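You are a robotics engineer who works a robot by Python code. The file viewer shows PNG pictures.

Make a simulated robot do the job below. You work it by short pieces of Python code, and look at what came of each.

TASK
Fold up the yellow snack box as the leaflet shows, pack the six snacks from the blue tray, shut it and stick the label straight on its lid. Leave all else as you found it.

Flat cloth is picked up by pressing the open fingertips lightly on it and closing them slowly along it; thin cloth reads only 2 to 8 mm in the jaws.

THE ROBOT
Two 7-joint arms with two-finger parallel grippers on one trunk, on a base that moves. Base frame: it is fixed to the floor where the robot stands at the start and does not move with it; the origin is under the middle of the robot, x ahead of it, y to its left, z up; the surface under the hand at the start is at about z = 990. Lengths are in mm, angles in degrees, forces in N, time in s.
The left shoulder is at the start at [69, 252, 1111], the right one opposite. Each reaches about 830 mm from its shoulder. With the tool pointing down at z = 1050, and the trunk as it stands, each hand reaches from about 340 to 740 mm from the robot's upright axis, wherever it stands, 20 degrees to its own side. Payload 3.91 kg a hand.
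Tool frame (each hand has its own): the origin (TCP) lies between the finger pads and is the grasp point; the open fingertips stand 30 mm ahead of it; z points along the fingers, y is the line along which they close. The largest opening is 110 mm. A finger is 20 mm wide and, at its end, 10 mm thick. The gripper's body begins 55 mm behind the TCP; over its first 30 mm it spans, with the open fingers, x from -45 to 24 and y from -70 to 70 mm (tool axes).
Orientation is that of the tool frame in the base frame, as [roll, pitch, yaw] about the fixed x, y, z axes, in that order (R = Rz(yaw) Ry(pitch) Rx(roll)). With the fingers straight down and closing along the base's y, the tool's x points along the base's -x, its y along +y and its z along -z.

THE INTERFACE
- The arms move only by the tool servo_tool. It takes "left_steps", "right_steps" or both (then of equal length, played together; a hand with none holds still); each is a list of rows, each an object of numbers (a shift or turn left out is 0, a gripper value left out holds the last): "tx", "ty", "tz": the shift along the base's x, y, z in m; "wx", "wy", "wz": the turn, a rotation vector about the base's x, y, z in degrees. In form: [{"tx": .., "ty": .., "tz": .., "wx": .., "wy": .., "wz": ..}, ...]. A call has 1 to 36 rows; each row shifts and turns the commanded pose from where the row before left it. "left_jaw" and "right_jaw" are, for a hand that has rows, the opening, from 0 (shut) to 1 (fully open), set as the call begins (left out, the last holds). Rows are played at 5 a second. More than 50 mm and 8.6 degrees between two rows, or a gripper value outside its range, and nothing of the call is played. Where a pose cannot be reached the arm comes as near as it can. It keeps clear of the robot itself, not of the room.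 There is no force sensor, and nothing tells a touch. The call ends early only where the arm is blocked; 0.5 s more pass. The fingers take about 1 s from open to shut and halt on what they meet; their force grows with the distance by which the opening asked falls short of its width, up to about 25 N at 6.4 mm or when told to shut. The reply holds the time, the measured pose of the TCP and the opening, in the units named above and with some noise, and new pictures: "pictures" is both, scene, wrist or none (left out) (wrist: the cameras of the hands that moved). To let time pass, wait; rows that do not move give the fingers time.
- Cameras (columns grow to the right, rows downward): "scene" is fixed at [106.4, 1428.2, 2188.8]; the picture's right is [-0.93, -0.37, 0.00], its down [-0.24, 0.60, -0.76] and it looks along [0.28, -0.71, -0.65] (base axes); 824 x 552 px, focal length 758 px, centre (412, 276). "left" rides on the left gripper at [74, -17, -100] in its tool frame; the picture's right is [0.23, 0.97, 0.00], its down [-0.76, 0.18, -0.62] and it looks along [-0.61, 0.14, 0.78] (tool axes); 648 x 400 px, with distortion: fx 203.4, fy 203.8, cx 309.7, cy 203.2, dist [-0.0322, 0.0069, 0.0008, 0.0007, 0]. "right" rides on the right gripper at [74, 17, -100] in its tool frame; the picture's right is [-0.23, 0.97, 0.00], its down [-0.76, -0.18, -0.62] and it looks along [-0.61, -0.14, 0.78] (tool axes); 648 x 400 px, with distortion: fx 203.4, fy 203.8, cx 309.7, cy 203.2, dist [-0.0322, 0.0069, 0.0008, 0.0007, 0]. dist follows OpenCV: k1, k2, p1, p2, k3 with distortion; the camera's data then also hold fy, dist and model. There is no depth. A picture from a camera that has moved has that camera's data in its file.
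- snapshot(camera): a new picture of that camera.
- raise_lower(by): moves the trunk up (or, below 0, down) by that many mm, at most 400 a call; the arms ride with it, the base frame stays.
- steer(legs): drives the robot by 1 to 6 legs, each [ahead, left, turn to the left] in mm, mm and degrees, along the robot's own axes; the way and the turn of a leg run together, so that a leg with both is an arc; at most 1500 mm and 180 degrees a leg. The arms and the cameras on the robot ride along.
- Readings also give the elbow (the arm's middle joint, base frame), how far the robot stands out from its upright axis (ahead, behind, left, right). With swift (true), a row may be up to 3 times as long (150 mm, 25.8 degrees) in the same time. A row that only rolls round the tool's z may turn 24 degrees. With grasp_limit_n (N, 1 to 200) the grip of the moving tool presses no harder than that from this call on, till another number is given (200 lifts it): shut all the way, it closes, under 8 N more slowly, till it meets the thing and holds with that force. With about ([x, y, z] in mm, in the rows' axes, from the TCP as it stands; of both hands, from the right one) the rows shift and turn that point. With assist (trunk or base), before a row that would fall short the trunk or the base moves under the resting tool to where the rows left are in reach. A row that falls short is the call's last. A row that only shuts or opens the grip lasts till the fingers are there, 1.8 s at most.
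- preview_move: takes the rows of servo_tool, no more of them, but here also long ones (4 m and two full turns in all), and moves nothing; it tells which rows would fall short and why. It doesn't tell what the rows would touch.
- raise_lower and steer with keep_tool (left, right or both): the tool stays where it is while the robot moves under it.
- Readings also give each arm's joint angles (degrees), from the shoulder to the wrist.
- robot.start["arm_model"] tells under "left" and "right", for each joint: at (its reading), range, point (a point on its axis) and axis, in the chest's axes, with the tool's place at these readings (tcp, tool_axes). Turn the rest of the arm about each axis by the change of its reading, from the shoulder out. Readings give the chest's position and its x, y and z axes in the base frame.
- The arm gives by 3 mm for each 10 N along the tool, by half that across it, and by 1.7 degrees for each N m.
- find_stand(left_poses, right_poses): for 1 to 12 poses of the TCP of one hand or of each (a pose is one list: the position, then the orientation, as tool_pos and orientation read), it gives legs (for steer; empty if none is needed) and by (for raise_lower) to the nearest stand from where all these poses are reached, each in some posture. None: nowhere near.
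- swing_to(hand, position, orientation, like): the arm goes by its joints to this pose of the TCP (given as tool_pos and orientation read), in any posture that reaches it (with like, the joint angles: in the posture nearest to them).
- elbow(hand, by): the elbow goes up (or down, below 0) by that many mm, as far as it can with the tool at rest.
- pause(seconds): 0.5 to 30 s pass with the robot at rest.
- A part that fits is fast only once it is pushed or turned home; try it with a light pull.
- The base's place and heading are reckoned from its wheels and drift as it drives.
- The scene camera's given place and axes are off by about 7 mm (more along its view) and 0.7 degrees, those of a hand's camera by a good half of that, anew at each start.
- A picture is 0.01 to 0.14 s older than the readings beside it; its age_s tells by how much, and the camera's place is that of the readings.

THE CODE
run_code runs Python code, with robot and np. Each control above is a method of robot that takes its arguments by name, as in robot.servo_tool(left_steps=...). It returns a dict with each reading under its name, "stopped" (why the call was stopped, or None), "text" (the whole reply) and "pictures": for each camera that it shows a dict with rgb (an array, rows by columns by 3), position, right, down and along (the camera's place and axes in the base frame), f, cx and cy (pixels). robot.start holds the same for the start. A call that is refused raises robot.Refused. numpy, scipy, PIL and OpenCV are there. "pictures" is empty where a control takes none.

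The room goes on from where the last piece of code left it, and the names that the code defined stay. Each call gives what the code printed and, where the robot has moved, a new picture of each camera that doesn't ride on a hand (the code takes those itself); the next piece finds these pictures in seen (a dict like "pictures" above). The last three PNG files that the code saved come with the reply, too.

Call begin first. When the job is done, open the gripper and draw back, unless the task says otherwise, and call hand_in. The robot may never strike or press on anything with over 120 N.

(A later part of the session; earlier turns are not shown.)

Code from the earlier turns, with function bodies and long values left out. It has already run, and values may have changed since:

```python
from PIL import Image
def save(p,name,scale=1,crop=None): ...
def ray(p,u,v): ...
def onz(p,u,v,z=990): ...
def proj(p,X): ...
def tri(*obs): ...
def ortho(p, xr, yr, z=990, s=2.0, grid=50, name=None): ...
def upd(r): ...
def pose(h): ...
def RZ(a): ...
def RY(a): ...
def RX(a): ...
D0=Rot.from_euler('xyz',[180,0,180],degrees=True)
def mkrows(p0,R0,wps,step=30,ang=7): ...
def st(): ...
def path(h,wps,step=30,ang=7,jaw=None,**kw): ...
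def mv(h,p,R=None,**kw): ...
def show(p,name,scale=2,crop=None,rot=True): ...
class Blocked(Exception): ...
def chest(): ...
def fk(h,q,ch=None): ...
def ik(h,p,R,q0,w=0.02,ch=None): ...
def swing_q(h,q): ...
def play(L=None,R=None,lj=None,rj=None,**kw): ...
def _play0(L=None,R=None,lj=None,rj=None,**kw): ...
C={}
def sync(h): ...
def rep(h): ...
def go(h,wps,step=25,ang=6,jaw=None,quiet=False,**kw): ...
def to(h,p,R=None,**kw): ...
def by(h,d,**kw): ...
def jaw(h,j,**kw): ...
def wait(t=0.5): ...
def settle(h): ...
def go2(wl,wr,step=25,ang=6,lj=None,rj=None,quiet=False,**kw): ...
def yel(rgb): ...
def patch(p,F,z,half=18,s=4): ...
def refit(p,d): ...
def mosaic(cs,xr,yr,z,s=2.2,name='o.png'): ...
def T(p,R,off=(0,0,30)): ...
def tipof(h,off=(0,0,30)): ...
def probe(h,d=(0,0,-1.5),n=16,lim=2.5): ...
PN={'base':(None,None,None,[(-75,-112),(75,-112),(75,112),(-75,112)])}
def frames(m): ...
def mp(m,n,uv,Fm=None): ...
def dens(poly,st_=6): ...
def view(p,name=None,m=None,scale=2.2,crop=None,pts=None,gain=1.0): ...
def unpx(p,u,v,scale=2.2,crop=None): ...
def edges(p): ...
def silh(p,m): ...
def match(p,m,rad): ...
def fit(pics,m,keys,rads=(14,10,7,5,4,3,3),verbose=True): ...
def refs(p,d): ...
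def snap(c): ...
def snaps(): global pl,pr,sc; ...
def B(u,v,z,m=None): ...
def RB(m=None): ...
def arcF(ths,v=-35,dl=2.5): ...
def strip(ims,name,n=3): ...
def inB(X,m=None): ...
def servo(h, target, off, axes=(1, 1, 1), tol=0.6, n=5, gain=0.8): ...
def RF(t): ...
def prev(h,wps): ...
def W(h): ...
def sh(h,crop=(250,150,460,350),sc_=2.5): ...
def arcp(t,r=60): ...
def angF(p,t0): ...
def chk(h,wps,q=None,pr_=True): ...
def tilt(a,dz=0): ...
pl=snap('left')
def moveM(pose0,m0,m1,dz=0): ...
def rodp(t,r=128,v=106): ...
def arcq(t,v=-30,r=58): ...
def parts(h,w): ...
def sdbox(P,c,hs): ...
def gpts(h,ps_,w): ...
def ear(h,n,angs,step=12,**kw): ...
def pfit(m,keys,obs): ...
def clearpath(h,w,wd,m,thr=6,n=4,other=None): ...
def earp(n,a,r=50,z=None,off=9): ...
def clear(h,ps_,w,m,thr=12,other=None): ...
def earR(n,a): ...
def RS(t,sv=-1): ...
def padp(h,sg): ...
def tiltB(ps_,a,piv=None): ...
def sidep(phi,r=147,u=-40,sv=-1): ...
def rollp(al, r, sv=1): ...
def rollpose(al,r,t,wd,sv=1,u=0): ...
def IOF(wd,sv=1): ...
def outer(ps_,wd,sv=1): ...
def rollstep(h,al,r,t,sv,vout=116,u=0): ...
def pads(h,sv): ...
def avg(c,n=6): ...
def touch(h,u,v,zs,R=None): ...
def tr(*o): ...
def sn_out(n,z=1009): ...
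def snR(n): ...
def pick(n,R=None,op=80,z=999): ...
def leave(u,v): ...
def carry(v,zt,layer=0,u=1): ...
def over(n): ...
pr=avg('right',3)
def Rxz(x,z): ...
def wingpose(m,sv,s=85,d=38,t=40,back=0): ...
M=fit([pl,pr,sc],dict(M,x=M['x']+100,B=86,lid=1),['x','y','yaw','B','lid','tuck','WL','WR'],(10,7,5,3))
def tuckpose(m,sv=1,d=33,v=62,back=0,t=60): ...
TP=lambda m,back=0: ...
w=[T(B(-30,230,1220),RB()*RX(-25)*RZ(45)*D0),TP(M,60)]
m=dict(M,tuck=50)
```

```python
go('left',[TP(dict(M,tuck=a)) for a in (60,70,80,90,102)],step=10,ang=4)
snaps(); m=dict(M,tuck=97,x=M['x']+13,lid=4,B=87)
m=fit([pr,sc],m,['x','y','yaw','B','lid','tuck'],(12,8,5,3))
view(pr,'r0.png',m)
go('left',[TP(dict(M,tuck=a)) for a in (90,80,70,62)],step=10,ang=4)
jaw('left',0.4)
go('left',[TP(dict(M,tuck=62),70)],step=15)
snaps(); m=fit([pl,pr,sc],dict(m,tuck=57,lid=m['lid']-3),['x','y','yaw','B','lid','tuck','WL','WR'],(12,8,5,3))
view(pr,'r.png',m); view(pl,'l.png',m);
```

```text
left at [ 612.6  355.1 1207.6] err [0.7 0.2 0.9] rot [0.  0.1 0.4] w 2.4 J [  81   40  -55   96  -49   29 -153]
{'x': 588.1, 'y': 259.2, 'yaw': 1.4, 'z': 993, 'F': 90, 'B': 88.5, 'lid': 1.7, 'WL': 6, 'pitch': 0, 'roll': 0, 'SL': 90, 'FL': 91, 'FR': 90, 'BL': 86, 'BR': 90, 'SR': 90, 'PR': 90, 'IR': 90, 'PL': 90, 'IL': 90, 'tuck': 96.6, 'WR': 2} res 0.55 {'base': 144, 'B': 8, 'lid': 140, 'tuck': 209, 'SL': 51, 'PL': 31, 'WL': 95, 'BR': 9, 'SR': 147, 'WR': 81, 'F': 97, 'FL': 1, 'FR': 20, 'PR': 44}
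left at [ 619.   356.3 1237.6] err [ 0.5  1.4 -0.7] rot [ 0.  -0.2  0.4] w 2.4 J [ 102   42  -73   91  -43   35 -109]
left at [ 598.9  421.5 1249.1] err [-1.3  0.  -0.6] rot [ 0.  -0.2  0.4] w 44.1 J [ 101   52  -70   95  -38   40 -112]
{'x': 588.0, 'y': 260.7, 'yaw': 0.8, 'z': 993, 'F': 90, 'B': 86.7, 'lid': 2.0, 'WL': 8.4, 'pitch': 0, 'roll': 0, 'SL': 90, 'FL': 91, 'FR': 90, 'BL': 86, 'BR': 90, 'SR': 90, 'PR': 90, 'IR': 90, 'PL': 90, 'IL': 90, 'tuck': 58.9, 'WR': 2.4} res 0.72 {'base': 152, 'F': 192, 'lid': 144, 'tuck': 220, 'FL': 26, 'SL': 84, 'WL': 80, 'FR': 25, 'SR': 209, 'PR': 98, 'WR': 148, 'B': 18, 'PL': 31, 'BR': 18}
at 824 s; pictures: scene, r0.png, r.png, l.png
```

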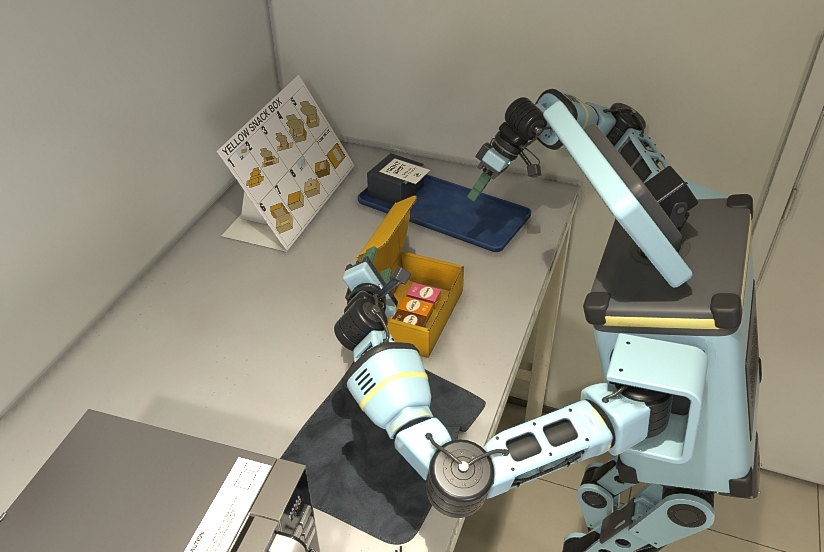

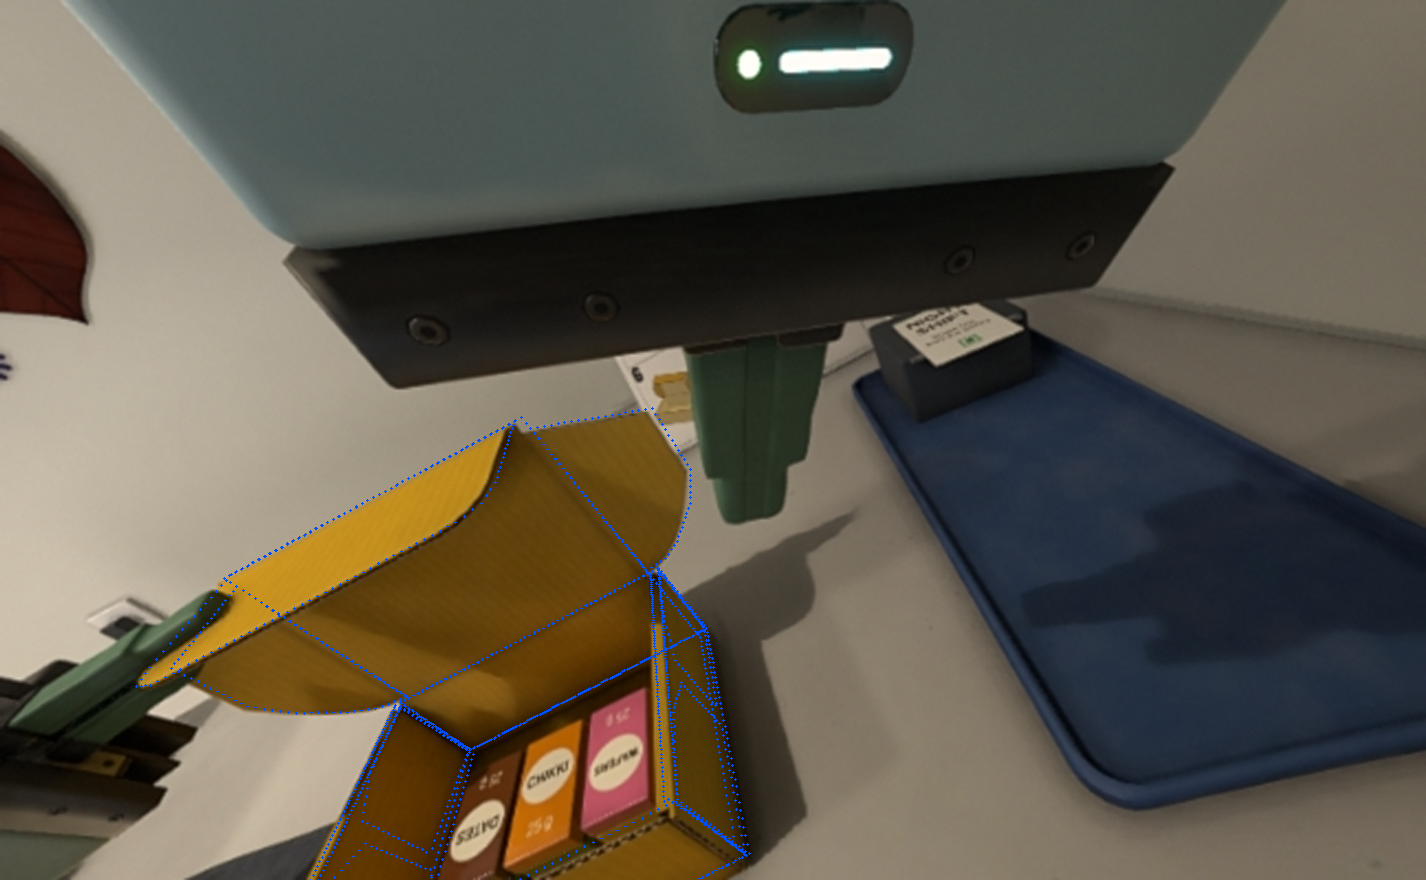

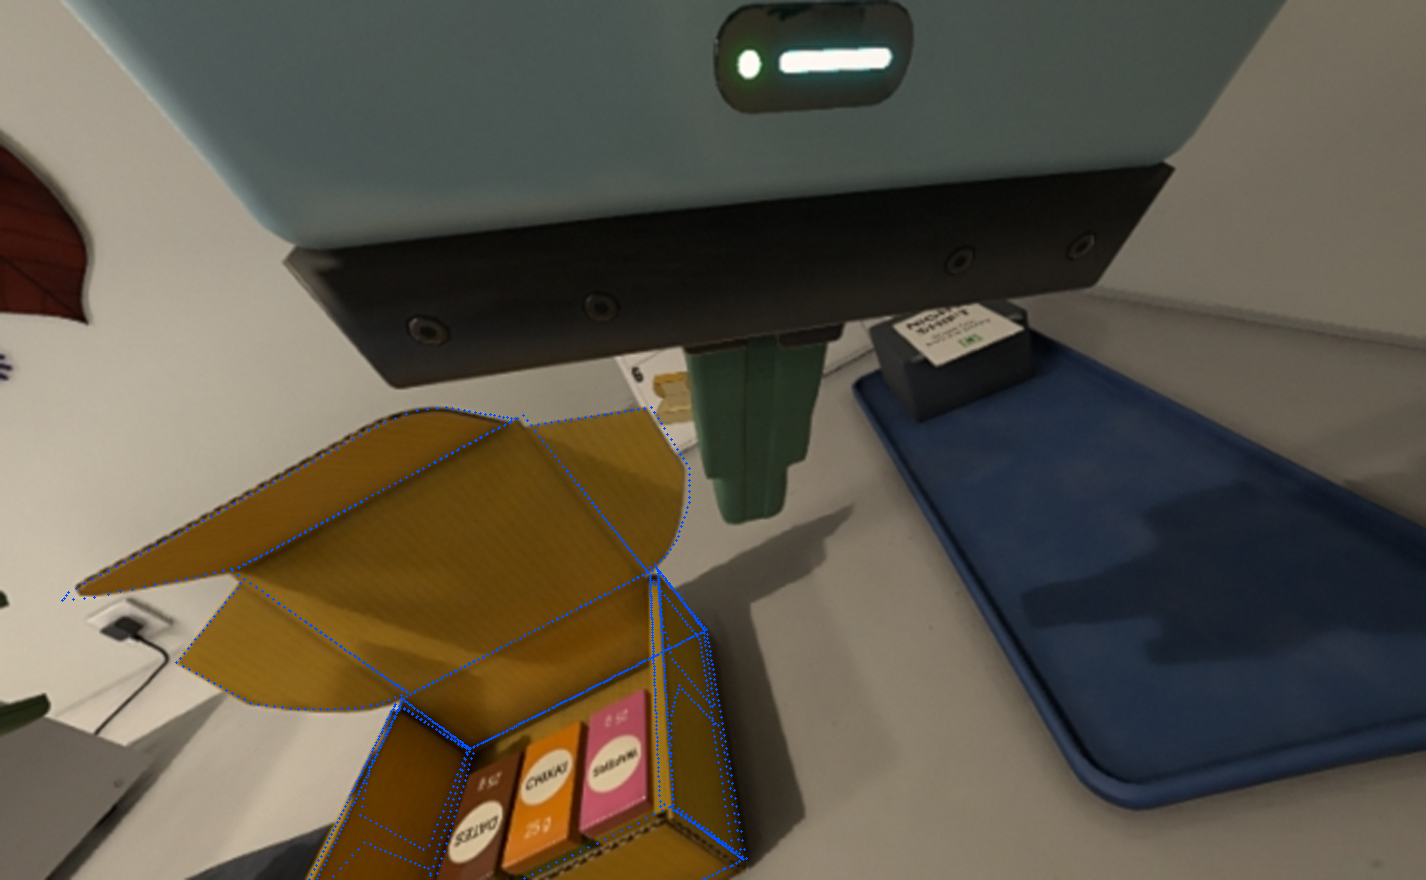

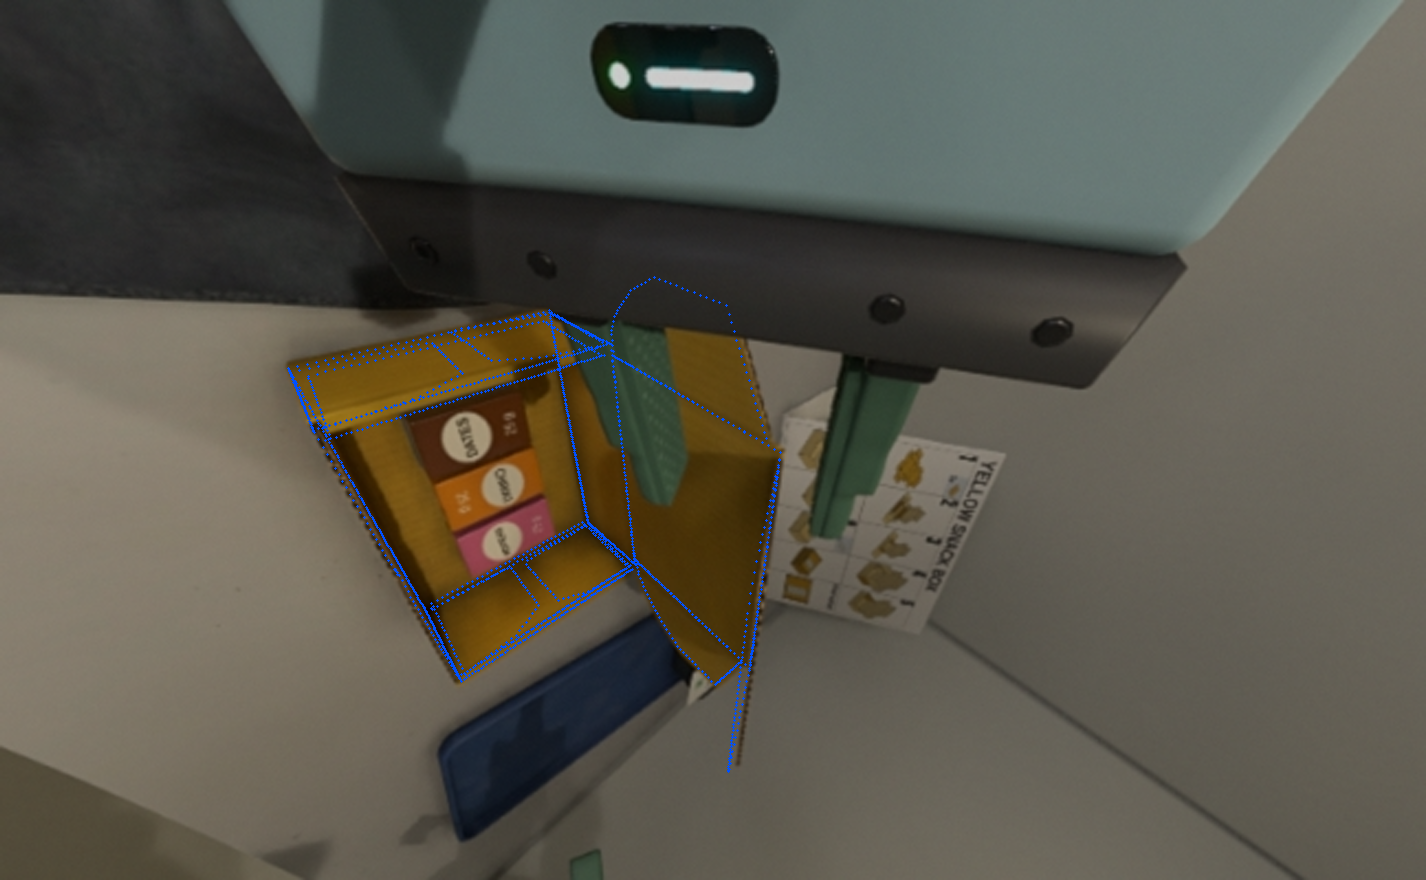

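```python
M=dict(m,tuck=57)
par,hp,ax,poly=PN['tuck']; poly=np.array(poly,float); poly[poly[:,0]>300,0]-=4; PN['tuck']=(par,hp,ax,poly if isinstance(PN['tuck'][3],np.ndarray) else poly.tolist())
seq=[dict(M)]+[dict(M,WL=a,WR=a) for a in (30,60,93)]+[dict(M,WL=93,WR=93,B=90,lid=g) for g in (15,30,45)]
wl=[T(B(20,230,1230),RB()*RX(-55)*RZ(70)*D0),wingpose(M,1,back=65)]
wr=[T(B(-10,-230,1210),RB()*RX(30)*RZ(-50)*D0),wingpose(M,-1,back=65)]
chk('left',wl+[wingpose(q,1) for q in seq]); clearpath('left',wl+[wingpose(M,1)],40,M,10)
chk('right',wr+[wingpose(q,-1) for q in seq]); clearpath('right',wr+[wingpose(M,-1)],40,M,10)
prev('left',wl); prev('right',wr)
```

```text
[118  48 -83  70 -39  81 -82] err 0.0 elbow [ 321.  760. 1266.] wrist [ 602.  671. 1356.]
[125  34 -94  60 -48  79 -52] err 0.0 elbow [ 359.  695. 1302.] wrist [ 637.  583. 1373.]
[121  31 -95  64 -49  71 -51] err 0.0 elbow [ 371.  682. 1282.] wrist [ 643.  542. 1323.]
[ 129   38 -104   85  -61   53  -18] err 0.0 elbow [ 343.  716. 1310.] wrist [ 580.  519. 1325.]
[ 142   33 -117  100  -86   46   40] err 0.0 elbow [ 328.  694. 1369.] wrist [ 515.  452. 1326.]
[ 147   17 -122   98  -94   61   85] err 0.0 elbow [ 340.  608. 1410.] wrist [ 493.  353. 1327.]
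[ 148   17 -125  115 -121   65  113] err 0.0 elbow [ 336.  609. 1414.] wrist [ 423.  352. 1268.]
[ 144   13 -130  124 -143   80  132] err 0.0 elbow [ 354.  589. 1395.] wrist [ 380.  351. 1200.]
[ 136    6 -137  126 -159   98  144] err 0.0 elbow [ 380.  550. 1357.] wrist [ 356.  351. 1122.]
[121  46 -79  72 -60  97 -96] err 0.0 elbow [ 320. -186. 1280.] wrist [ 583.  -79. 1401.]
[119  27 -82  40 -55  95 -68] err 0.0 elbow [ 376.  -96. 1284.] wrist [ 670.  -62. 1373.]
[114  28 -82  49 -56  87 -64] err 0.0 elbow [ 379. -100. 1257.] wrist [ 670.  -20. 1323.]
[118  42 -88  81 -68  64 -23] err 0.0 elbow [ 337. -169. 1267.] wrist [ 587.    2. 1325.]
[126  42 -97  99 -93  59  30] err 0.0 elbow [ 327. -172. 1298.] wrist [ 521.   67. 1326.]
[ 131   30 -101  101 -107   76   76] err 0.0 elbow [ 355. -109. 1331.] wrist [ 495.  166. 1327.]
[ 129   34 -105  119 -131   78   95] err 0.0 elbow [ 349. -130. 1317.] wrist [ 426.  165. 1268.]
[ 124   33 -111  128 -156   86  109] err 0.0 elbow [ 358. -130. 1290.] wrist [ 382.  164. 1199.]
[ 142    8 -146  130 -164   92  152] err 0.0 elbow [ 362.   -0. 1384.] wrist [ 358.  164. 1122.]
every row is in reach
every row is in reach
at 824 s; pictures: scene
```

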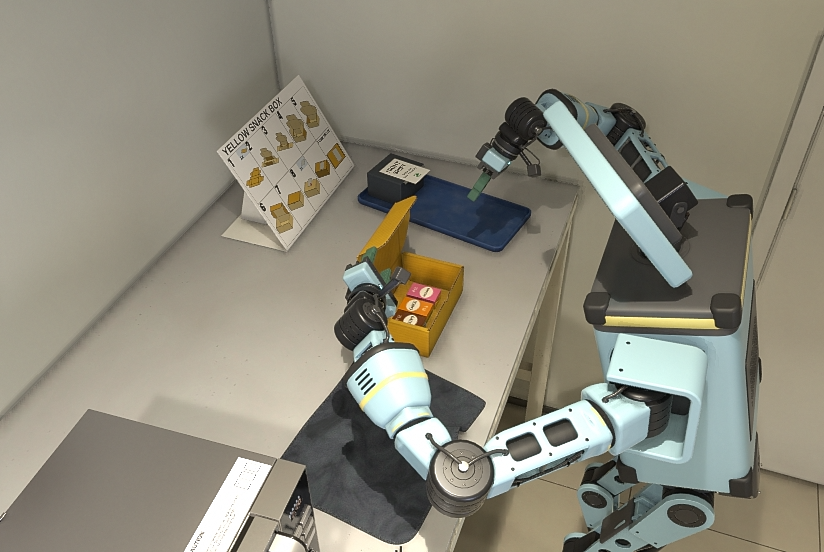

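```python
go('left',wl,step=25,ang=7,jaw=0.36)
go('right',wr,step=25,ang=7,jaw=0.36)
snaps(); m=fit([pl,pr,sc],dict(M),['x','y','yaw','B','lid','tuck','WL','WR'],(8,5,3))
view(pr,'r.png',m); view(pl,'l.png',m);
```

```text
left at [ 653.2  461.4 1228.3] err [-0.4 -1.2  0.9] rot [ 0.3 -0.4 -0.1] w 39.4 J [125  34 -93  61 -49  79 -52]
right at [ 670.9   59.2 1223.8] err [ 1.1 -0.7 -3.4] rot [-0.1 -0.1  0.2] w 39.6 J [118  27 -81  40 -56  95 -68]
{'x': 587.3, 'y': 260.8, 'yaw': 0.9, 'z': 993, 'F': 90, 'B': 85.6, 'lid': 2.4, 'WL': 6.9, 'pitch': 0, 'roll': 0, 'SL': 90, 'FL': 91, 'FR': 90, 'BL': 86, 'BR': 90, 'SR': 90, 'PR': 90, 'IR': 90, 'PL': 90, 'IL': 90, 'tuck': 53.4, 'WR': 3.9} res 0.63 {'base': 220, 'F': 232, 'B': 147, 'lid': 145, 'tuck': 128, 'FL': 1, 'BL': 62, 'SL': 71, 'WL': 77, 'FR': 21, 'SR': 153, 'PR': 53, 'BR': 13, 'WR': 66}
at 830 s; pictures: scene, r.png, l.png
```

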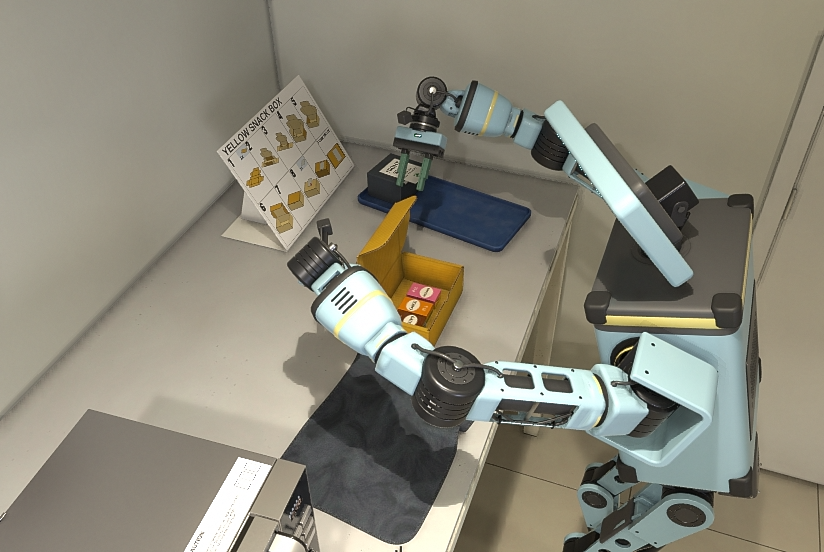

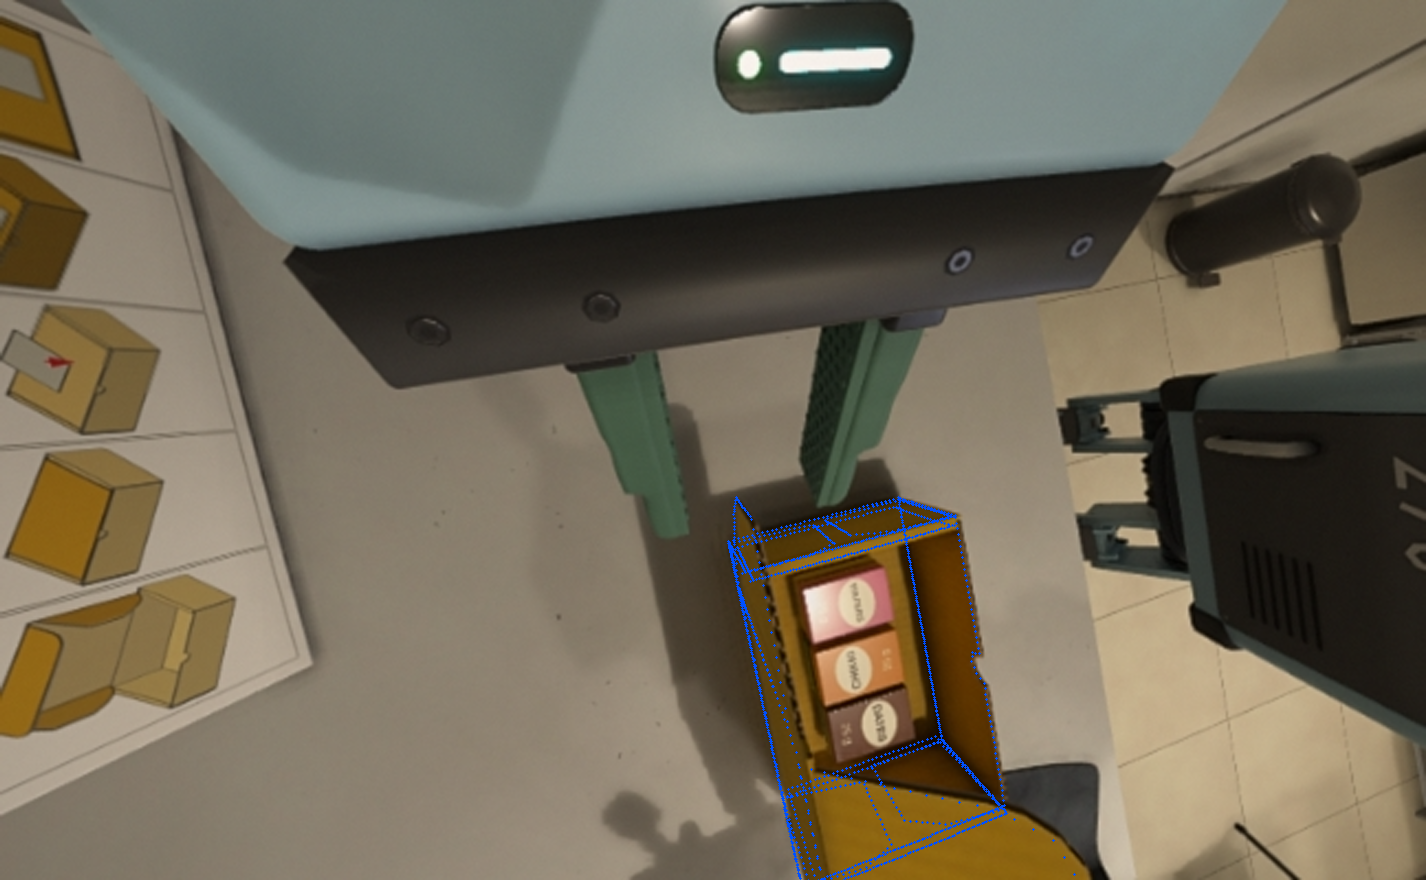

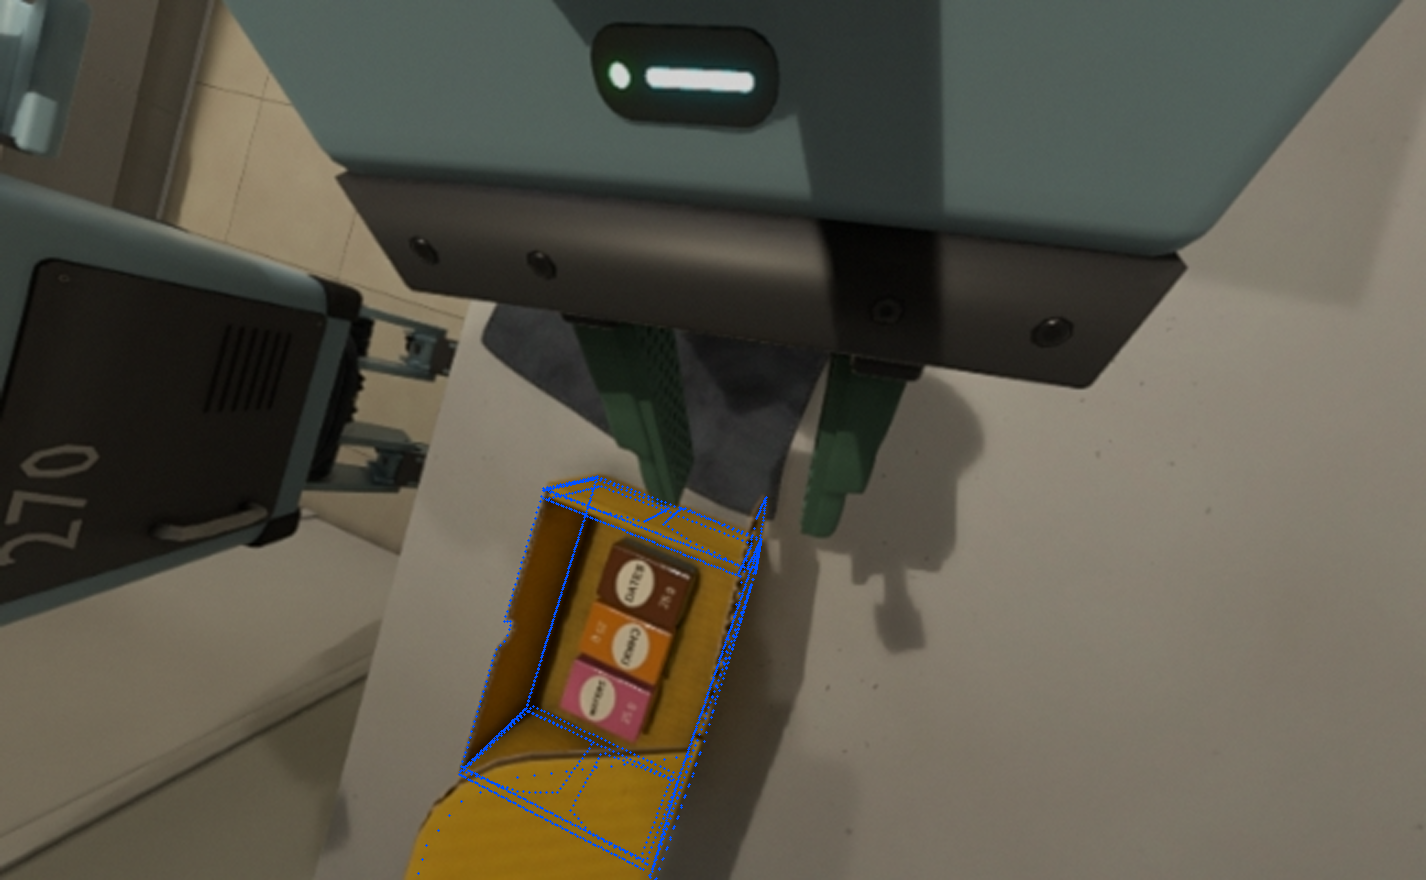

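```python
M=dict(m,WR=7,WL=6.5,lid=3)
go2([wingpose(M,1,back=30),wingpose(M,1)],[wingpose(M,-1,back=30),wingpose(M,-1)],step=12)
snaps(); a=view(pl,None,M,3.2,(230,130,470,400)); b=view(pr,None,M,3.2,(220,130,460,400))
Image.fromarray(np.hstack([a,b])).save('lr.png')
```

```text
left at [ 662.8  421.5 1176.6] err [ 0.8 -0.3 -0.8] rot [ 0.3  0.1 -0.1] w 39.4 J [119  30 -94  61 -50  74 -53]
right at [ 667.4  101.4 1176.8] err [ 1.1 -0.7 -0.6] rot [-0.1 -0.2  0.5] w 39.6 J [115  31 -84  55 -55  82 -59]
at 832 s; pictures: scene, lr.png
```

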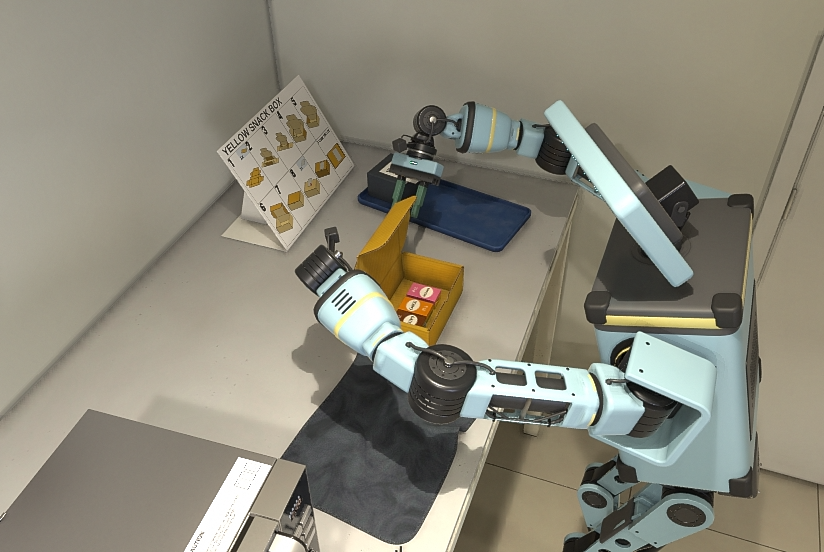

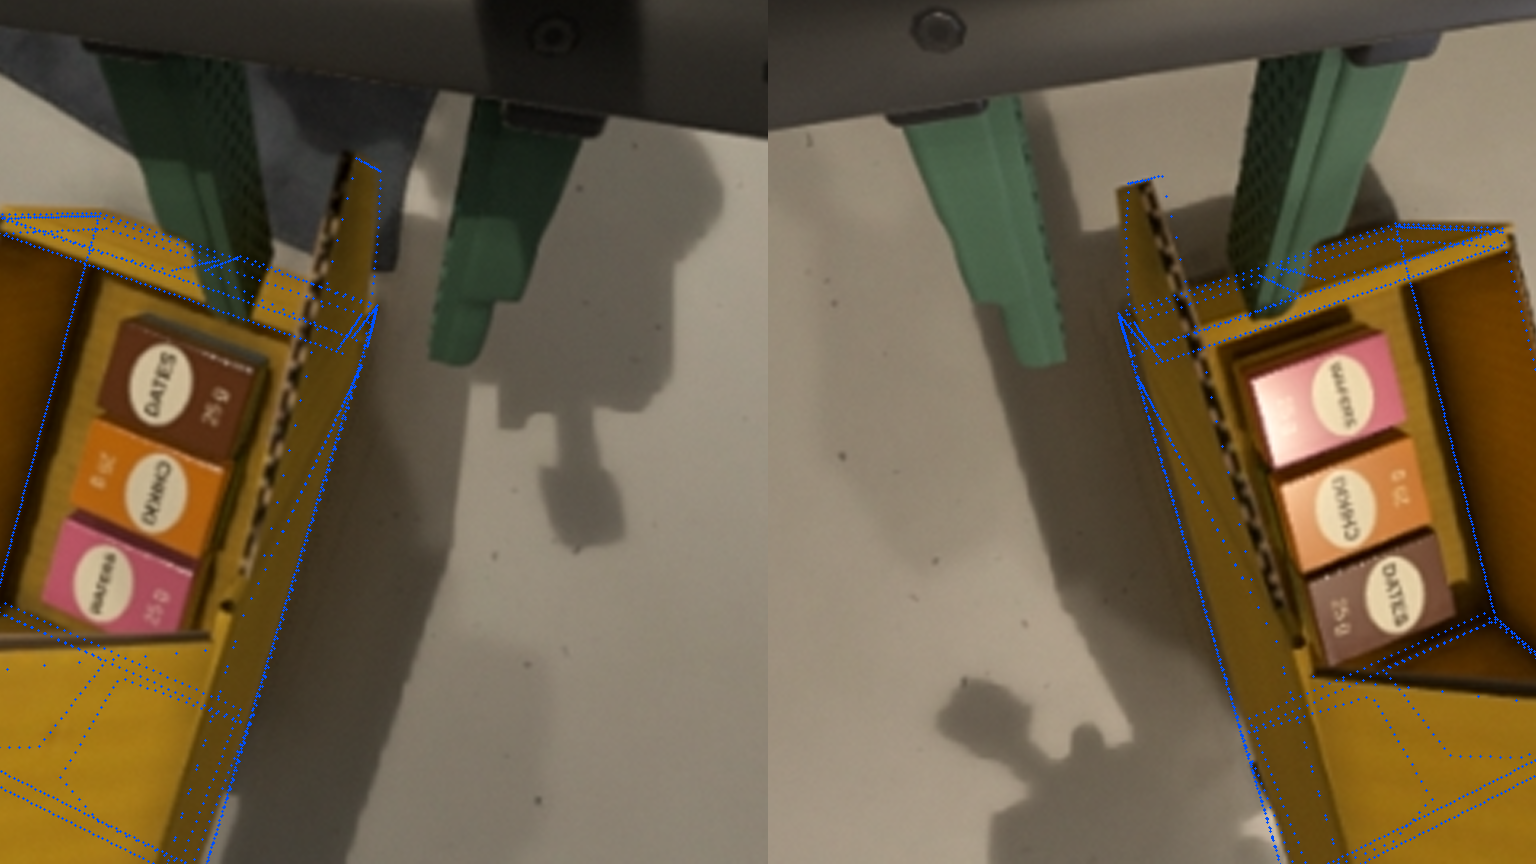

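```python
play([{'tx':0}],[{'tx':0}],0,0); rep('left'); rep('right')
def both(ms,**k): go2([wingpose(q,1) for q in ms],[wingpose(q,-1) for q in ms],**k)
both([dict(M,WL=a,WR=a) for a in (15,25,35,50)],step=10,ang=4)
m=dict(M,WL=50,WR=50)
snaps(); a=view(pl,None,m,2.4,(160,110,500,400)); b=view(pr,None,m,2.4,(160,110,500,400))
Image.fromarray(np.hstack([a,b])).save('lr.png'); view(sc,'c.png',m,4,(300,130,510,390));
```

```text
left at [ 662.7  421.5 1176.4] err [ 0.7 -0.3 -1. ] rot [ 0.1  0.  -0. ] w 2.2 J [119  30 -94  61 -50  74 -53]
right at [ 667.3  101.4 1176.7] err [ 1.  -0.7 -0.7] rot [-0.1 -0.1  0.6] w 2.3 J [115  31 -84  55 -55  82 -59]
left at [ 624.3  401.  1177.8] err [-0.6 -0.2 -0.5] rot [ 0.7  0.2 -0.5] w 2.3 J [ 142   35 -117   96  -75   45   19]
right at [ 630.6  120.9 1178.1] err [ 1.5 -0.7 -0.2] rot [-0.4  0.2  0.6] w 2.4 J [128  43 -99  94 -81  56  11]
at 836 s; pictures: scene, lr.png, c.png
```

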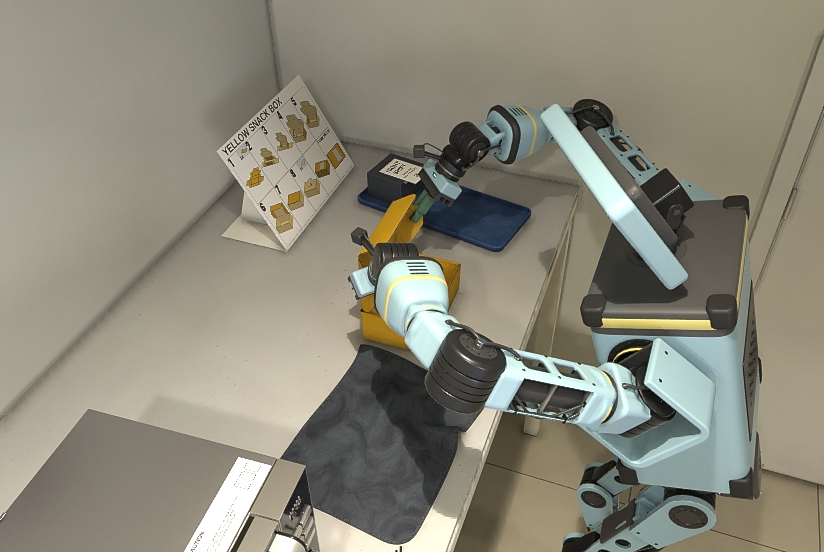

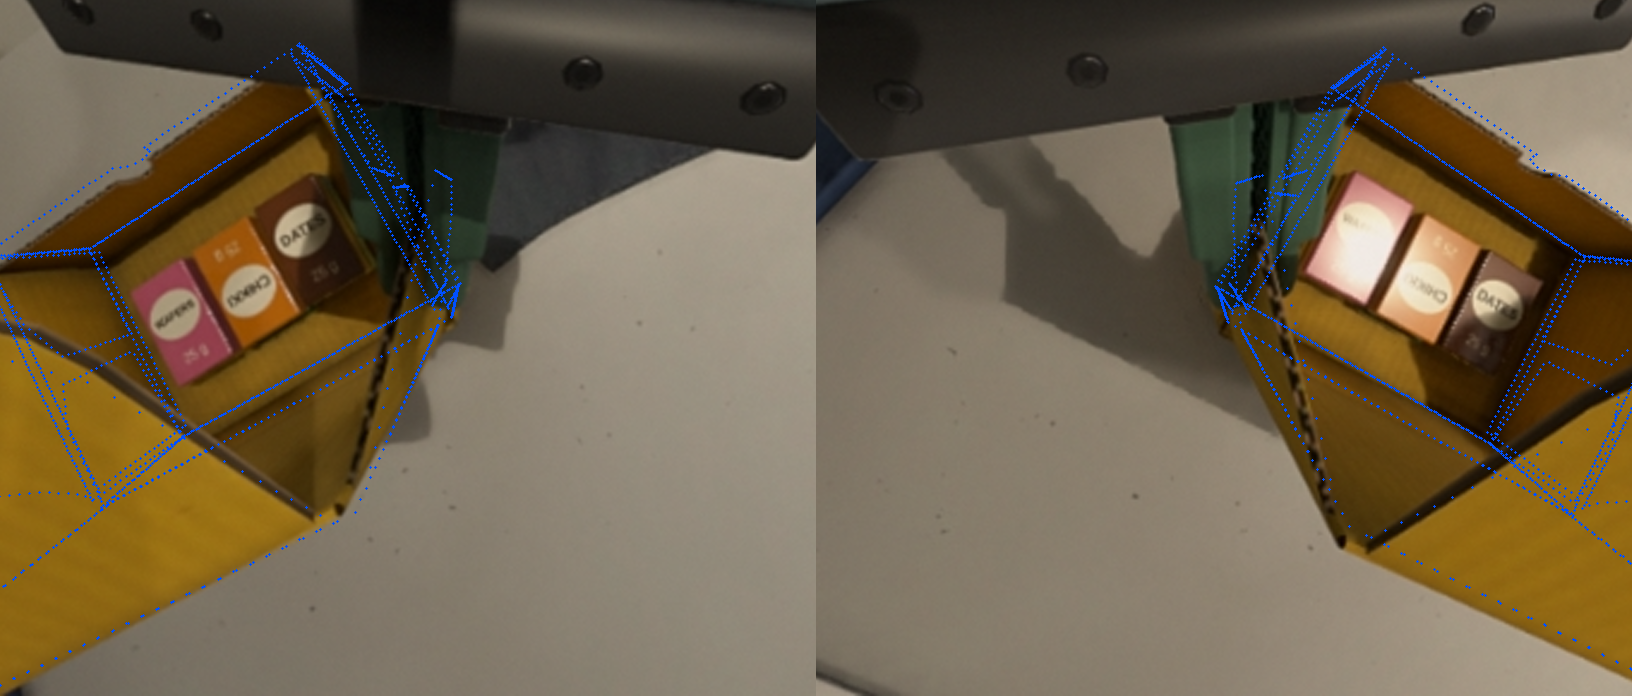

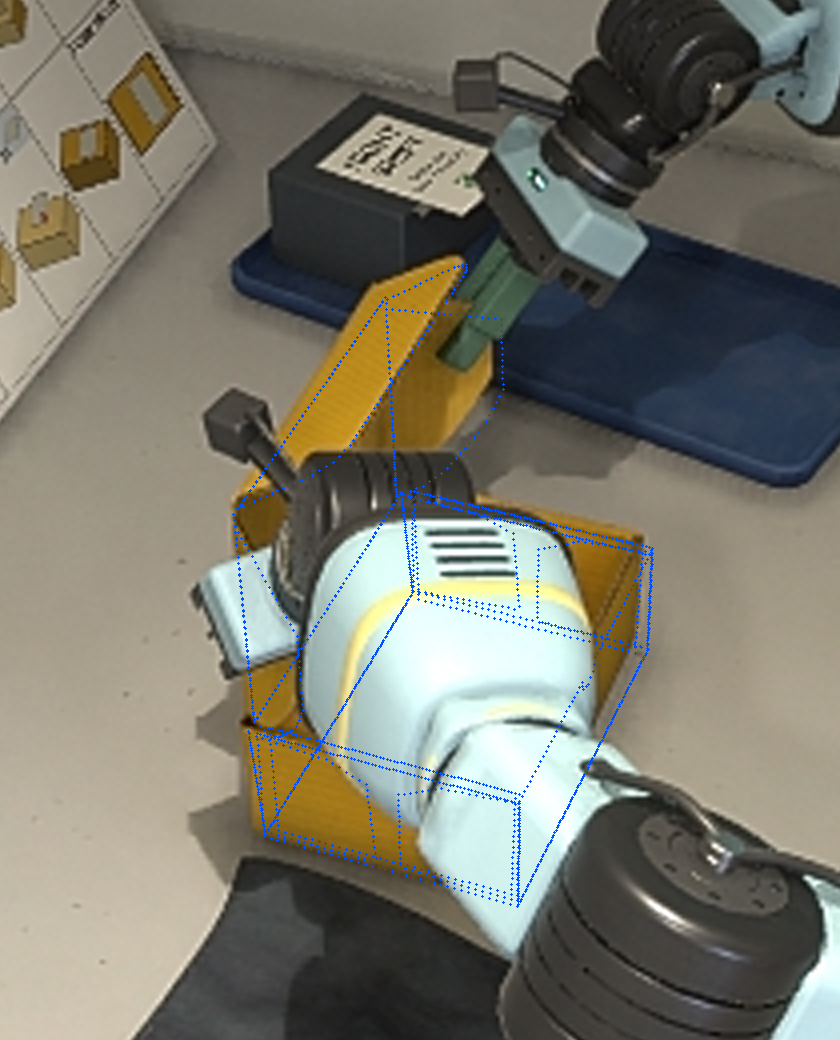

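```python
both([dict(M,WL=a,WR=a) for a in (62,74,84,93)],step=10,ang=4)
snaps()
m=fit([pl,pr,sc],dict(M,WL=93,WR=93,x=M['x']+5,B=88,lid=1),['x','y','yaw','B','lid','tuck'],(10,7,5,3))
a=view(pl,None,m,2.4,(160,110,500,400)); b=view(pr,None,m,2.4,(160,110,500,400))
Image.fromarray(np.hstack([a,b])).save('lr.png'); view(sc,'c.png',m,4,(300,130,510,390));
for h,sv in (('left',1),('right',-1)):
    n='WL' if sv>0 else 'WR'; Rm,t=frames(m)[n]; q=Rm.T@(tipof(h)-t); print(h,np.round([q[0]-151.5,sv*q[1]-103,q[2]],1))
```

```text
left at [ 613.   360.  1176.8] err [ 0.8 -1.2 -1.8] rot [ 0.1  0.2 -0.4] w 2.4 J [ 147   18 -121   98  -94   62   84]
right at [ 616.2  161.2 1177.4] err [ 1.   0.  -1.2] rot [0.2 0.1 0.9] w 2.1 J [ 136   29 -106  100 -104   71   76]
{'x': 596.2, 'y': 258.3, 'yaw': 2.5, 'z': 993, 'F': 90, 'B': 88.6, 'lid': 0.4, 'WL': 93, 'pitch': 0, 'roll': 0, 'SL': 90, 'FL': 91, 'FR': 90, 'BL': 86, 'BR': 90, 'SR': 90, 'PR': 90, 'IR': 90, 'PL': 90, 'IL': 90, 'tuck': 56.7, 'WR': 93} res 0.67 {'base': 130, 'B': 37, 'lid': 306, 'tuck': 177, 'BL': 42, 'SL': 120, 'PL': 7, 'WL': 95, 'WR': 51, 'BR': 2, 'SR': 61, 'PR': 1, 'F': 37, 'FL': 1}
left [83.2 38.5 -0.4]
right [83.7 43.9  1.7]
at 839 s; pictures: scene, lr.png, c.png
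```

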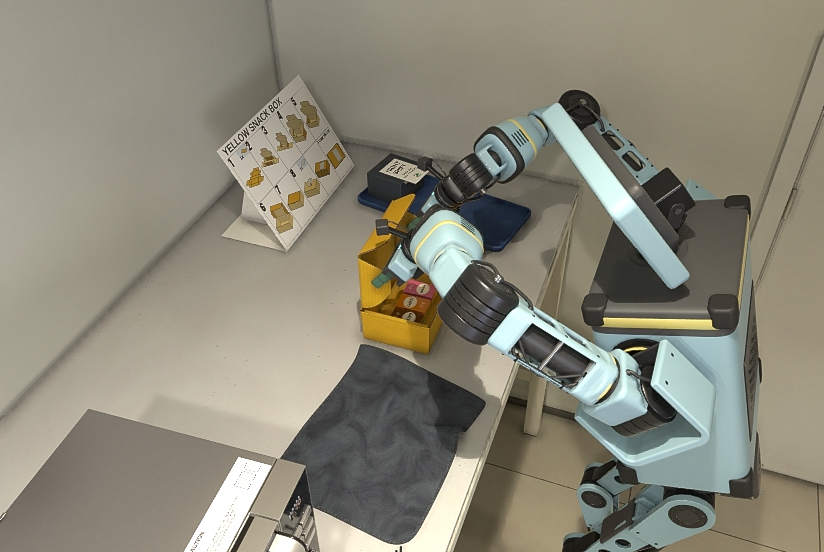

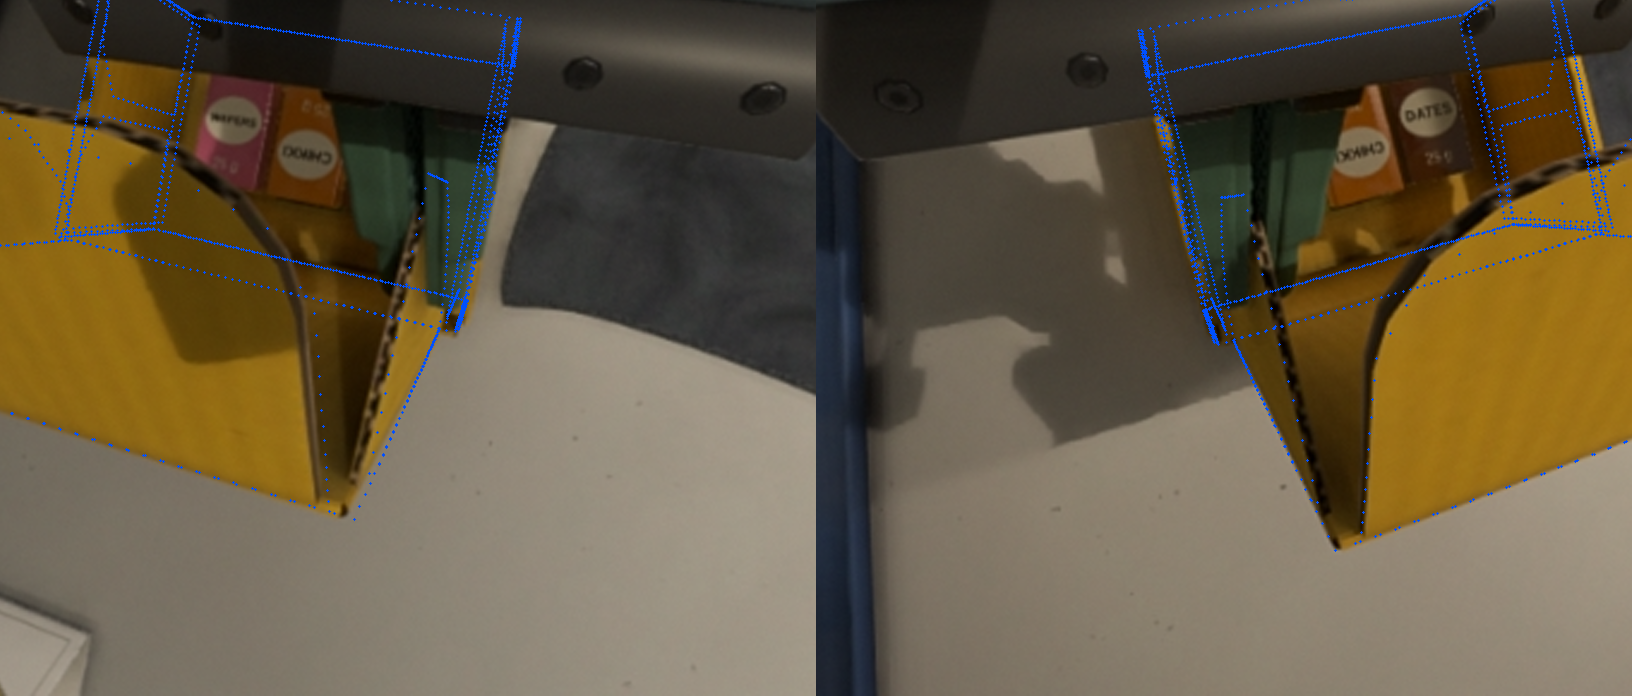

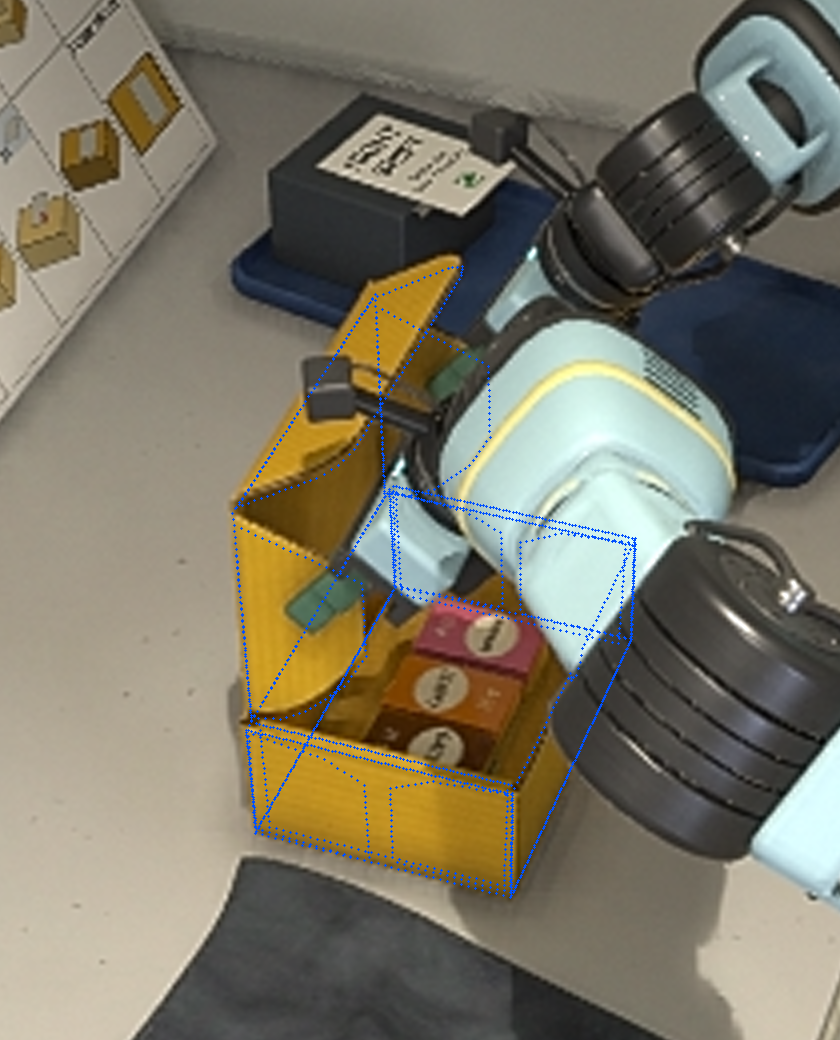

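```python
M=dict(m)
H0=mp(M,'lid',(151.5,0)); print(inB(H0))
PL0,PR0=C['left'],C['right']; g0=M['B']+M['lid']-90
def lidrot(ps_,g):
    Q=RB()*RY(-(g-g0))*RB().inv(); return (H0+Q.apply(ps_[0]-H0),Q*ps_[1])
def lidm(g,**k): return dict(M,lid=g+90-M['B'],**k)
def swing(gs): go2([lidrot(PL0,g) for g in gs],[lidrot(PR0,g) for g in gs],step=8,ang=3)
def look2(m,sca=2.4,cr=(160,110,500,400)):
    snaps(); a=view(pl,None,m,sca,cr); b=view(pr,None,m,sca,cr)
    Image.fromarray(np.hstack([a,b])).save('lr.png'); view(sc,'c.png',m,4,(300,130,510,390))
swing((5,10,15,20))
look2(lidm(20))
```

```text
[  76.8    0.  1069.5]
left at [ 575.8  358.9 1150.5] err [-1.2 -0.7 -0.7] rot [ 0.2  0.3 -0.3] w 2.4 J [ 143   17 -125  117 -130   70  117]
right at [ 581.2  159.3 1149.4] err [ 0.9 -0.4  0.1] rot [-0.   0.3  0.8] w 2.1 J [ 132   33 -114  121 -138   74  104]
at 841 s; pictures: scene, lr.png, c.png
```

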